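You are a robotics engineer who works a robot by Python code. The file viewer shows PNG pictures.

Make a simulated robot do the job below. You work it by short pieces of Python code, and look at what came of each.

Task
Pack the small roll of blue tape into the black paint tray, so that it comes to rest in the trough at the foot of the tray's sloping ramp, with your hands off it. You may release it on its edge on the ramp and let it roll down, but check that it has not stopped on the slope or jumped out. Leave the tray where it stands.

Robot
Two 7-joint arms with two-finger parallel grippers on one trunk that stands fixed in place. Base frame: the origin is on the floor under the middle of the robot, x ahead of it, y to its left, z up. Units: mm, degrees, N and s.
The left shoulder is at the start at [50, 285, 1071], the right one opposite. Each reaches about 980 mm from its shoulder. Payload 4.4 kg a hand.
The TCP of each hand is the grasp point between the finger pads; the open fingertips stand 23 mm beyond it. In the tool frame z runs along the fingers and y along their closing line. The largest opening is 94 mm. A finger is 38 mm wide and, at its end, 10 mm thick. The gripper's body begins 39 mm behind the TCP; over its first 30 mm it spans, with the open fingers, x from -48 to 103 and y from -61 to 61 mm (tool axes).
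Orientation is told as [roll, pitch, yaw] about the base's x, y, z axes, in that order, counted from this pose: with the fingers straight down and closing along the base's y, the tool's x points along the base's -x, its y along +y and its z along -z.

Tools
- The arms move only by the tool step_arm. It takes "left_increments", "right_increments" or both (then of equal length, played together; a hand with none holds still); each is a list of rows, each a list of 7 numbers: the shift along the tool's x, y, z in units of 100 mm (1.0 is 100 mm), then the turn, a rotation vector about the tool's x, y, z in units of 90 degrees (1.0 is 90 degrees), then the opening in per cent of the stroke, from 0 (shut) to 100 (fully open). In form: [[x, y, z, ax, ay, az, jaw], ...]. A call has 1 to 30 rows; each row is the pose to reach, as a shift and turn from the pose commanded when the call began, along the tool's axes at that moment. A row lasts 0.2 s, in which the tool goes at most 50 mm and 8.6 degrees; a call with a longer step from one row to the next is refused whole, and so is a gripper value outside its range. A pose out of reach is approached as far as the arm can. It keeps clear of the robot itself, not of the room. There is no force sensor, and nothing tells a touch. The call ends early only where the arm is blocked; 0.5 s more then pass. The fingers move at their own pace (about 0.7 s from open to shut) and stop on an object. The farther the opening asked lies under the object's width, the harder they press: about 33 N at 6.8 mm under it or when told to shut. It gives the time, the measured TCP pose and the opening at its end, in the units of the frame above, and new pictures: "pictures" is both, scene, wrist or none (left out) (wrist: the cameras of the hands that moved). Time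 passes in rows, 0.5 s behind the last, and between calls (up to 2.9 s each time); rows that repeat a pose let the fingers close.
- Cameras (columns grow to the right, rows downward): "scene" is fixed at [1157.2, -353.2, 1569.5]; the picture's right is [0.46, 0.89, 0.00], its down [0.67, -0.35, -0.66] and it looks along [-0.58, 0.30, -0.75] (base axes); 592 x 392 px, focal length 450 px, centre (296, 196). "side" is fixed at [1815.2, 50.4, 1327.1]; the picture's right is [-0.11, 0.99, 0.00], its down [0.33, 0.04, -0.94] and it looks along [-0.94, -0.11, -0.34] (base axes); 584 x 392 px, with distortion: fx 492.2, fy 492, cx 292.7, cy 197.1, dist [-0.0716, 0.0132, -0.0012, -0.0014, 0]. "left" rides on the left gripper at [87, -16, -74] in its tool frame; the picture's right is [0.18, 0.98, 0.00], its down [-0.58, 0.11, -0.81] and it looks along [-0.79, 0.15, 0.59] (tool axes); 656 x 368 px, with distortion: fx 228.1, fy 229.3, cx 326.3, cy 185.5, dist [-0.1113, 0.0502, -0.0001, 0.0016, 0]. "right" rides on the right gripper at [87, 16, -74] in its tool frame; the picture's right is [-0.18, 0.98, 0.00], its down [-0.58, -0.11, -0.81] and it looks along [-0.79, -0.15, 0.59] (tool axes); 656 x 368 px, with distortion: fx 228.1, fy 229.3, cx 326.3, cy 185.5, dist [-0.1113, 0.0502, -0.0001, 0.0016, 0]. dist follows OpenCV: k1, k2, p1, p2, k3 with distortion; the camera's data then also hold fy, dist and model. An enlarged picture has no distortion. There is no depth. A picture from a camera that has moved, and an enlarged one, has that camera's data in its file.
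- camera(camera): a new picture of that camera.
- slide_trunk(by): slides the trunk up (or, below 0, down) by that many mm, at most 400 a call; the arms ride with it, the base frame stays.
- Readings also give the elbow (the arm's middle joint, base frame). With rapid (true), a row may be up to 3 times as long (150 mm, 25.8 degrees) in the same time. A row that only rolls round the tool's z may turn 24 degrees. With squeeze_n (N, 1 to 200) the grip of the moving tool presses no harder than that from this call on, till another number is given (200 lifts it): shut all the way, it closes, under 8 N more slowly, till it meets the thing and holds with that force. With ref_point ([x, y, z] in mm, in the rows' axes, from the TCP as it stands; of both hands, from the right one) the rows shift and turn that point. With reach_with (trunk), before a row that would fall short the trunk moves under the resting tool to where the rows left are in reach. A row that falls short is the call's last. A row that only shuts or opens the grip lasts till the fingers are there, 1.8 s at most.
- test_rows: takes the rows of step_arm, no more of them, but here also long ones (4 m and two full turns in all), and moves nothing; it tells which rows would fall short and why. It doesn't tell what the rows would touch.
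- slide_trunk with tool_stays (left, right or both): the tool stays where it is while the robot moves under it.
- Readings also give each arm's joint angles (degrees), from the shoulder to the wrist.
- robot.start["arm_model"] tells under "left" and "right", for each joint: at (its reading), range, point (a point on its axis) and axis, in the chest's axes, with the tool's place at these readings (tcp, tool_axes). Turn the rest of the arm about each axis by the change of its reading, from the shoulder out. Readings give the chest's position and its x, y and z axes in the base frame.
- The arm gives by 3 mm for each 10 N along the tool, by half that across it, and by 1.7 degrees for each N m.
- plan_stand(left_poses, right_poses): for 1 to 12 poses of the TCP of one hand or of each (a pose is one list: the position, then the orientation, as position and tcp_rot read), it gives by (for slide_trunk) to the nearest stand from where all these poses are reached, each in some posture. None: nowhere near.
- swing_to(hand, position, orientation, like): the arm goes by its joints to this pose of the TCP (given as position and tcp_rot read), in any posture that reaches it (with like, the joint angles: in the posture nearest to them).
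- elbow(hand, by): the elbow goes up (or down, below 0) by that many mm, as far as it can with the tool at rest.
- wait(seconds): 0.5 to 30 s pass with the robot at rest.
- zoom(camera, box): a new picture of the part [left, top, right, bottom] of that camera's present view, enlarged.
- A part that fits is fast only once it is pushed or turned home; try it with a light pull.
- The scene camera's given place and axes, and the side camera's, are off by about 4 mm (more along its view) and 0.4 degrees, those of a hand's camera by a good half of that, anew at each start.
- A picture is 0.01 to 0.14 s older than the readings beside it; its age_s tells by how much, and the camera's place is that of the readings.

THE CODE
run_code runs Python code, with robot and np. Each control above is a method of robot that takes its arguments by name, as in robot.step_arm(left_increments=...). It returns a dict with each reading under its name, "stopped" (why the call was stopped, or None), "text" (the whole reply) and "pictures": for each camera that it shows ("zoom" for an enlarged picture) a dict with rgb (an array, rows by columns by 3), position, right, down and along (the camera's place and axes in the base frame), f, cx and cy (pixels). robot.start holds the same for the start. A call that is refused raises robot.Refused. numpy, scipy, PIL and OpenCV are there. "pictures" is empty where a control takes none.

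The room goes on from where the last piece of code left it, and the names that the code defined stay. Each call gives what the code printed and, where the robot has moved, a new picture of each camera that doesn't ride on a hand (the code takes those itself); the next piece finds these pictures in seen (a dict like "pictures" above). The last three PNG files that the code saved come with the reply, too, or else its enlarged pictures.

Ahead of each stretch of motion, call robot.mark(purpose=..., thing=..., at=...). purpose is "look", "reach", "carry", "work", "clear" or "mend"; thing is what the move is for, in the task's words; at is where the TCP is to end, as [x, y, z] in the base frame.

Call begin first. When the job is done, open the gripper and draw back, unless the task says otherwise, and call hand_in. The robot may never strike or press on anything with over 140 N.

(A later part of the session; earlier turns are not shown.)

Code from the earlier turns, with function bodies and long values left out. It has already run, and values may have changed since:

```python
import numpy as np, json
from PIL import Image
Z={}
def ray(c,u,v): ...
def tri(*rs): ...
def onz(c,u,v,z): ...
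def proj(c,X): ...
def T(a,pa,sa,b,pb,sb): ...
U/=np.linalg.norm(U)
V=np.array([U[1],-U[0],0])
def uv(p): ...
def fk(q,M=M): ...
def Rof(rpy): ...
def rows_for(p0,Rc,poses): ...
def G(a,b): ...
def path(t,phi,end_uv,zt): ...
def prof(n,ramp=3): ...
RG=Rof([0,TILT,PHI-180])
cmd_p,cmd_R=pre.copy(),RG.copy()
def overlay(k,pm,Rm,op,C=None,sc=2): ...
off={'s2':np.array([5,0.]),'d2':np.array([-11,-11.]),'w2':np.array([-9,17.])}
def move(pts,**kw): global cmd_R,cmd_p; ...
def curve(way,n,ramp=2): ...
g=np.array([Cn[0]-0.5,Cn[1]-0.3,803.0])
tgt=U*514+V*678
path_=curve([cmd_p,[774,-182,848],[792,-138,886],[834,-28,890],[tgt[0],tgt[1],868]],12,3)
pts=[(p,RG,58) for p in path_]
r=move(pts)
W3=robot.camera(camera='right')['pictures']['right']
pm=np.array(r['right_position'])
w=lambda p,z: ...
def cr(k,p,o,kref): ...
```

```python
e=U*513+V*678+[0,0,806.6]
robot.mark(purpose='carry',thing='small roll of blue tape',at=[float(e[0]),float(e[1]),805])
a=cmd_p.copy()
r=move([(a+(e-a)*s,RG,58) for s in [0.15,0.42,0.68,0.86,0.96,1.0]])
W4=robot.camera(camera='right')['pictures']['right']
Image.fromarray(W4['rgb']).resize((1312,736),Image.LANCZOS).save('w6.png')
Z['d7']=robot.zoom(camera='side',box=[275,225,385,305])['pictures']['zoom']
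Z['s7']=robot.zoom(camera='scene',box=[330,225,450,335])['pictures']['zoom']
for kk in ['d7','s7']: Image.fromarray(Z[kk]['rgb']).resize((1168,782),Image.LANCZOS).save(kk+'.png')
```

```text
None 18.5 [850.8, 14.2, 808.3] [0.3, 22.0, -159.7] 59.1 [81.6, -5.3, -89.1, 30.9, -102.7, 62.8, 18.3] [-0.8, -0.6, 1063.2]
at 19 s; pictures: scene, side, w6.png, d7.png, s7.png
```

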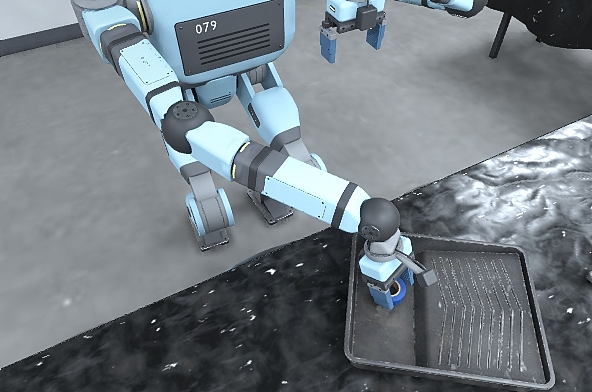

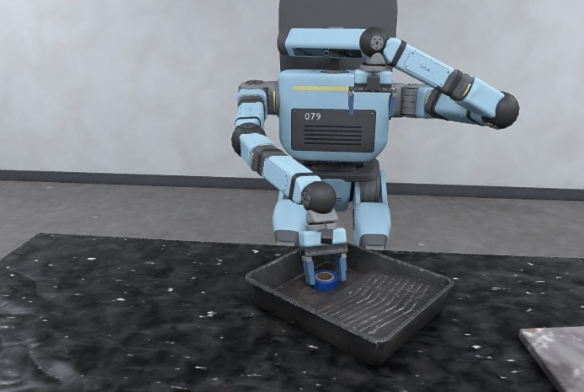

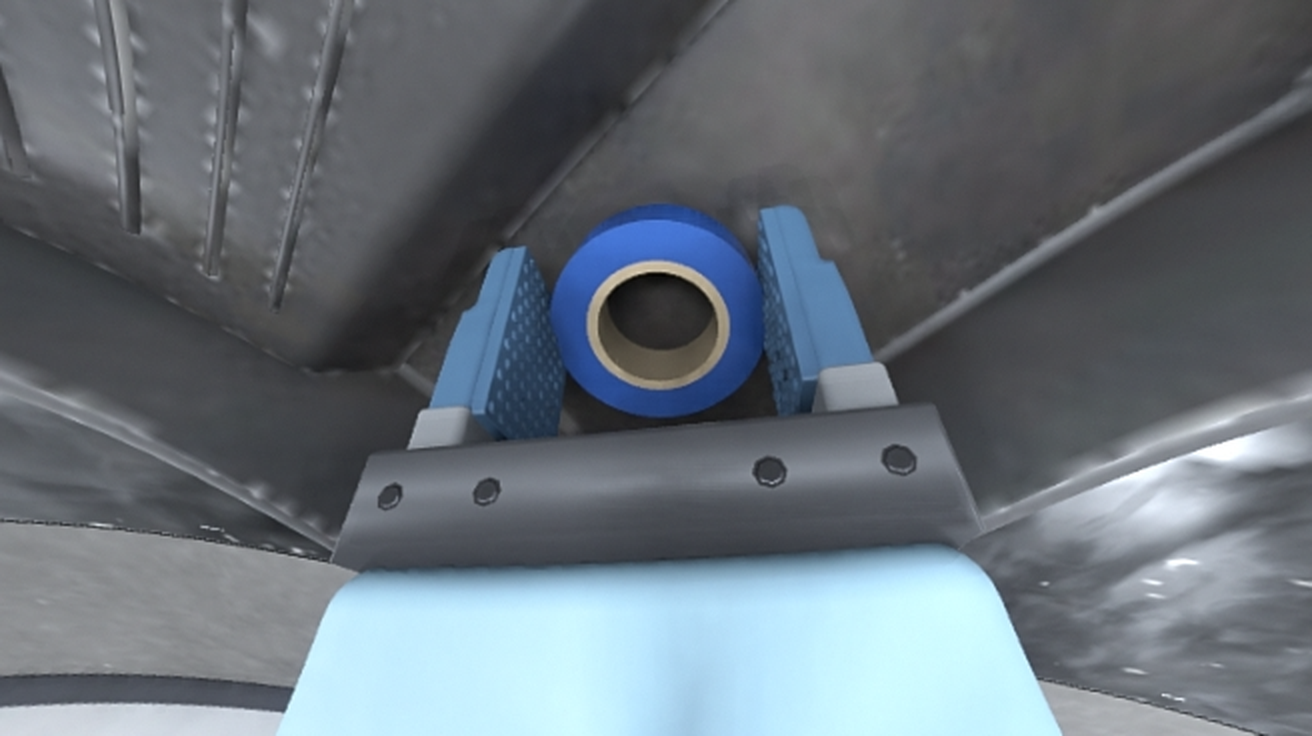

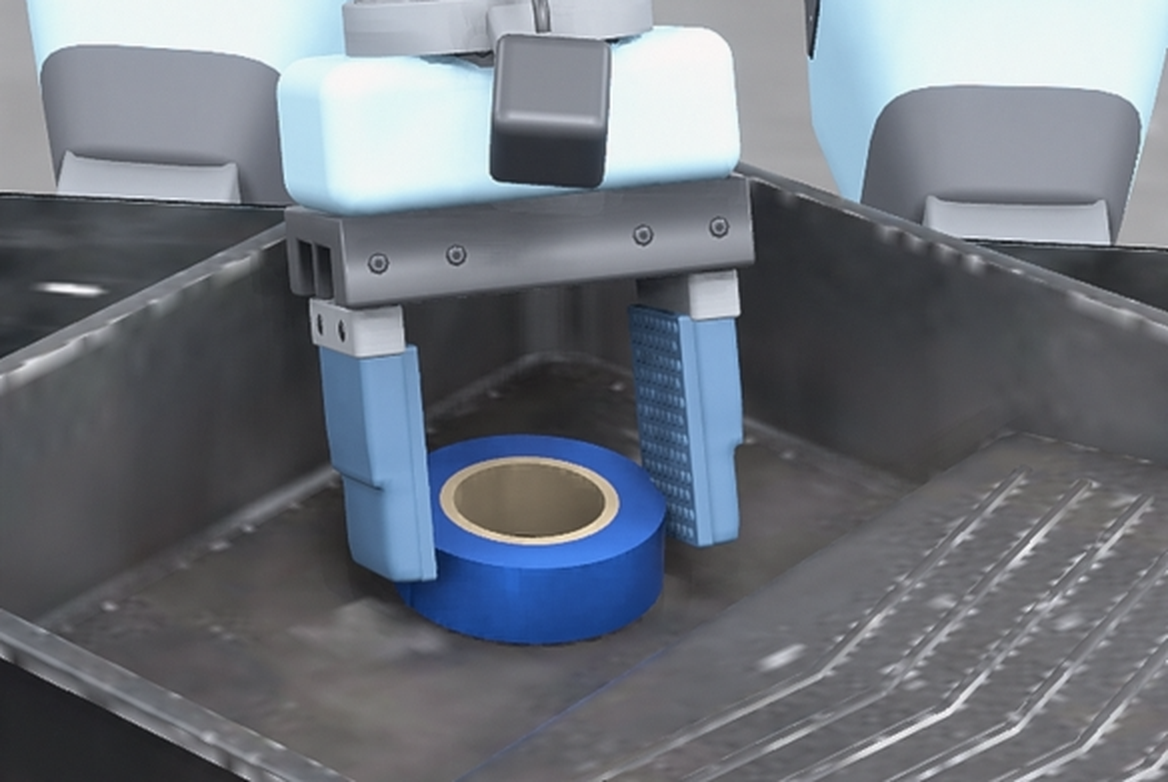

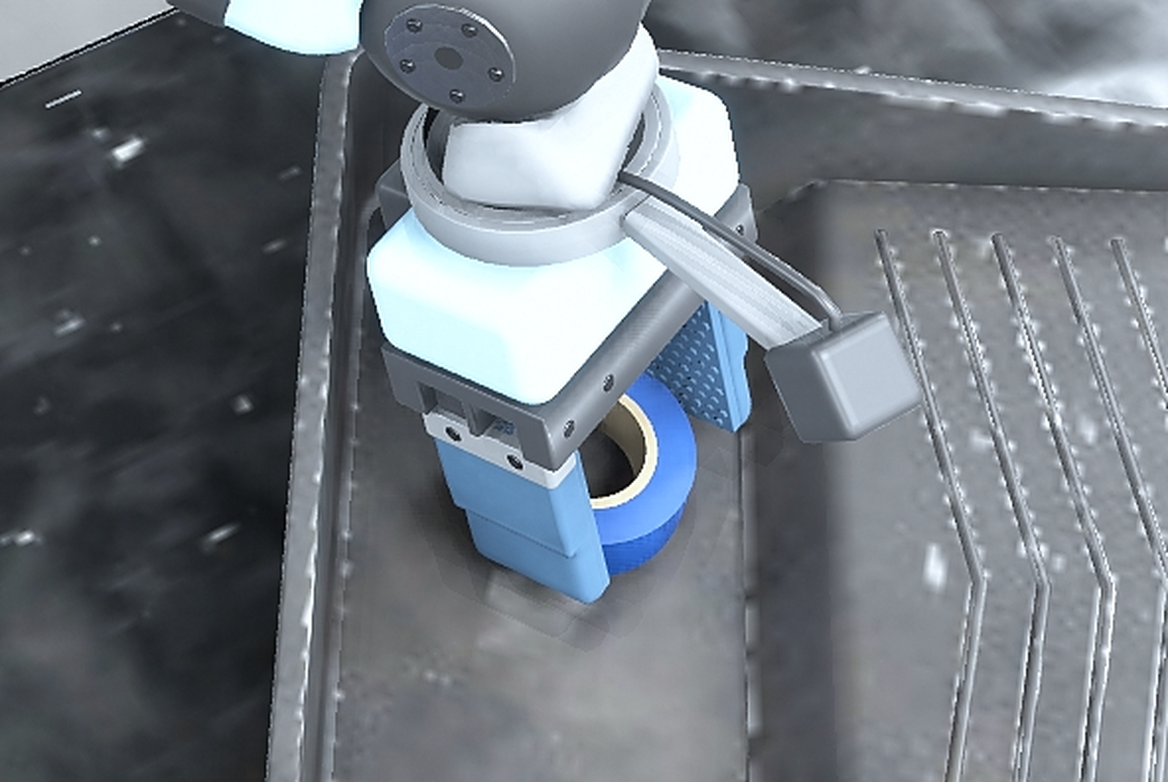

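```python
end=np.array([760,-75,960.])
robot.mark(purpose='clear',thing='small roll of blue tape',at=end.tolist())
r=move([(e,RG,76)],squeeze_n=200)
assert r['right_opening']>67
path_=curve([e,e+[0,0,45],e+[-8,-6,90],end],9,2);print(path_.round(0))
r=move([(p,RG,76 if p[2]<870 else 100) for p in path_])
Z['d8']=robot.zoom(camera='side',box=[235,222,465,375])['pictures']['zoom']
Z['s8']=robot.zoom(camera='scene',box=[330,210,570,392])['pictures']['zoom']
for kk in ['d8','s8']: Image.fromarray(Z[kk]['rgb']).resize((Z[kk]['rgb'].shape[1]*2,Z[kk]['rgb'].shape[0]*2),Image.LANCZOS).save(kk+'.png')
```

```text
None 19.3 [849.8, 14.6, 805.4] [0.3, 21.8, -159.8] 71.3 [81.5, -5.3, -89.1, 30.9, -102.8, 62.7, 18.3] [-0.8, -0.6, 1063.1]
[[850.  14. 817.]
 [850.  14. 839.]
 [848.  13. 872.]
 [841.   7. 900.]
 [829.  -4. 921.]
 [811. -22. 939.]
 [788. -46. 953.]
 [770. -65. 958.]
 [760. -75. 960.]]
None 21.6 [758.1, -75.7, 961.0] [0.0, 21.9, -159.9] 94.0 [92.3, 19.6, -87.0, 73.5, -101.4, 76.0, 34.9] [-0.7, -0.5, 1063.2]
at 22 s; pictures: scene, side, d8.png, s8.png
```

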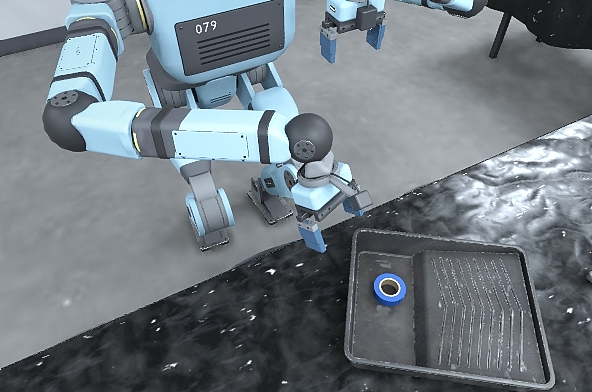

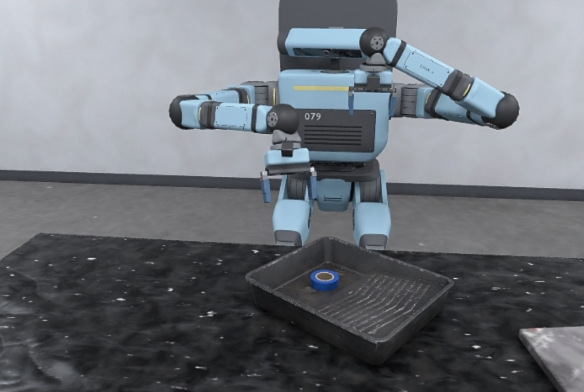

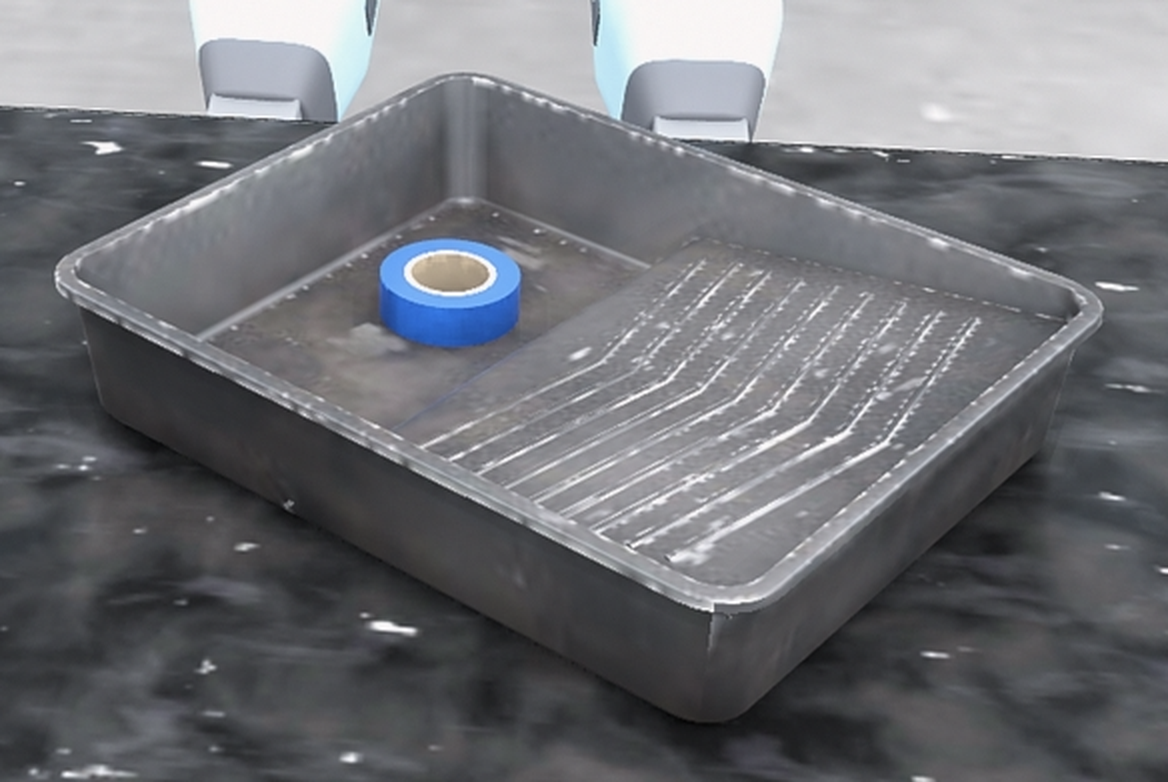

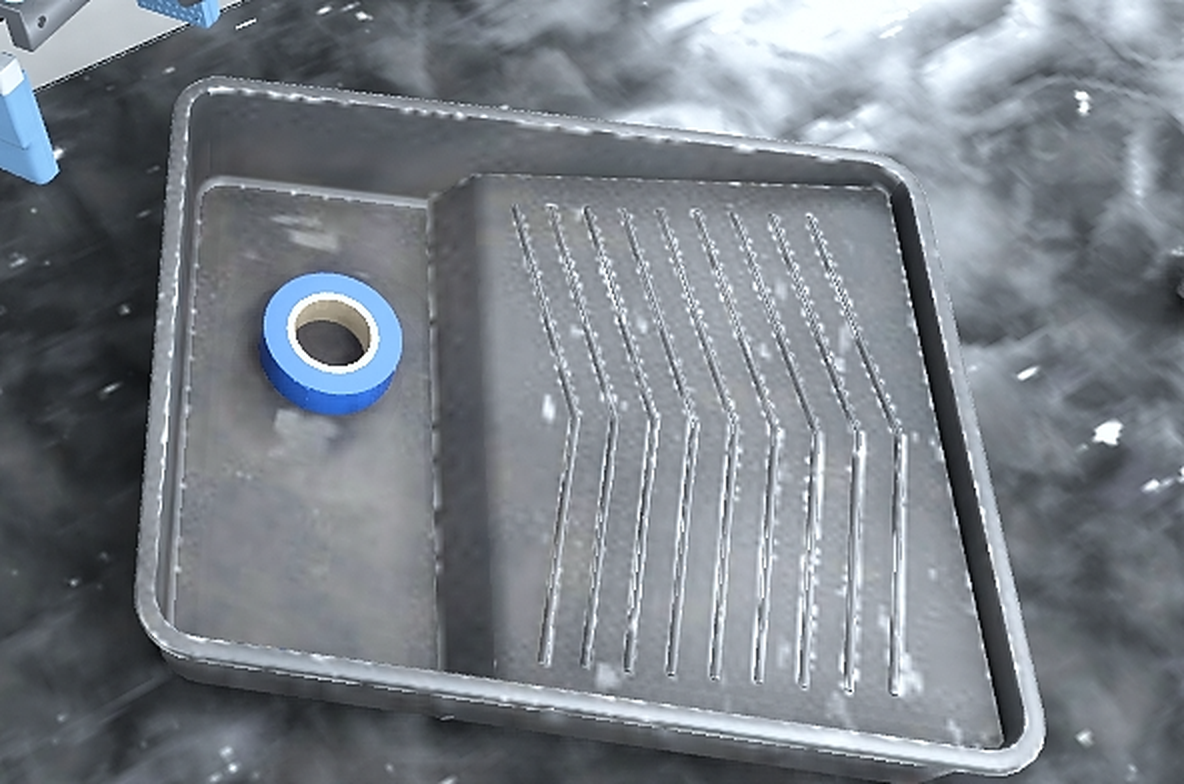

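Request:
hand_in()

```text
Handed in.
```

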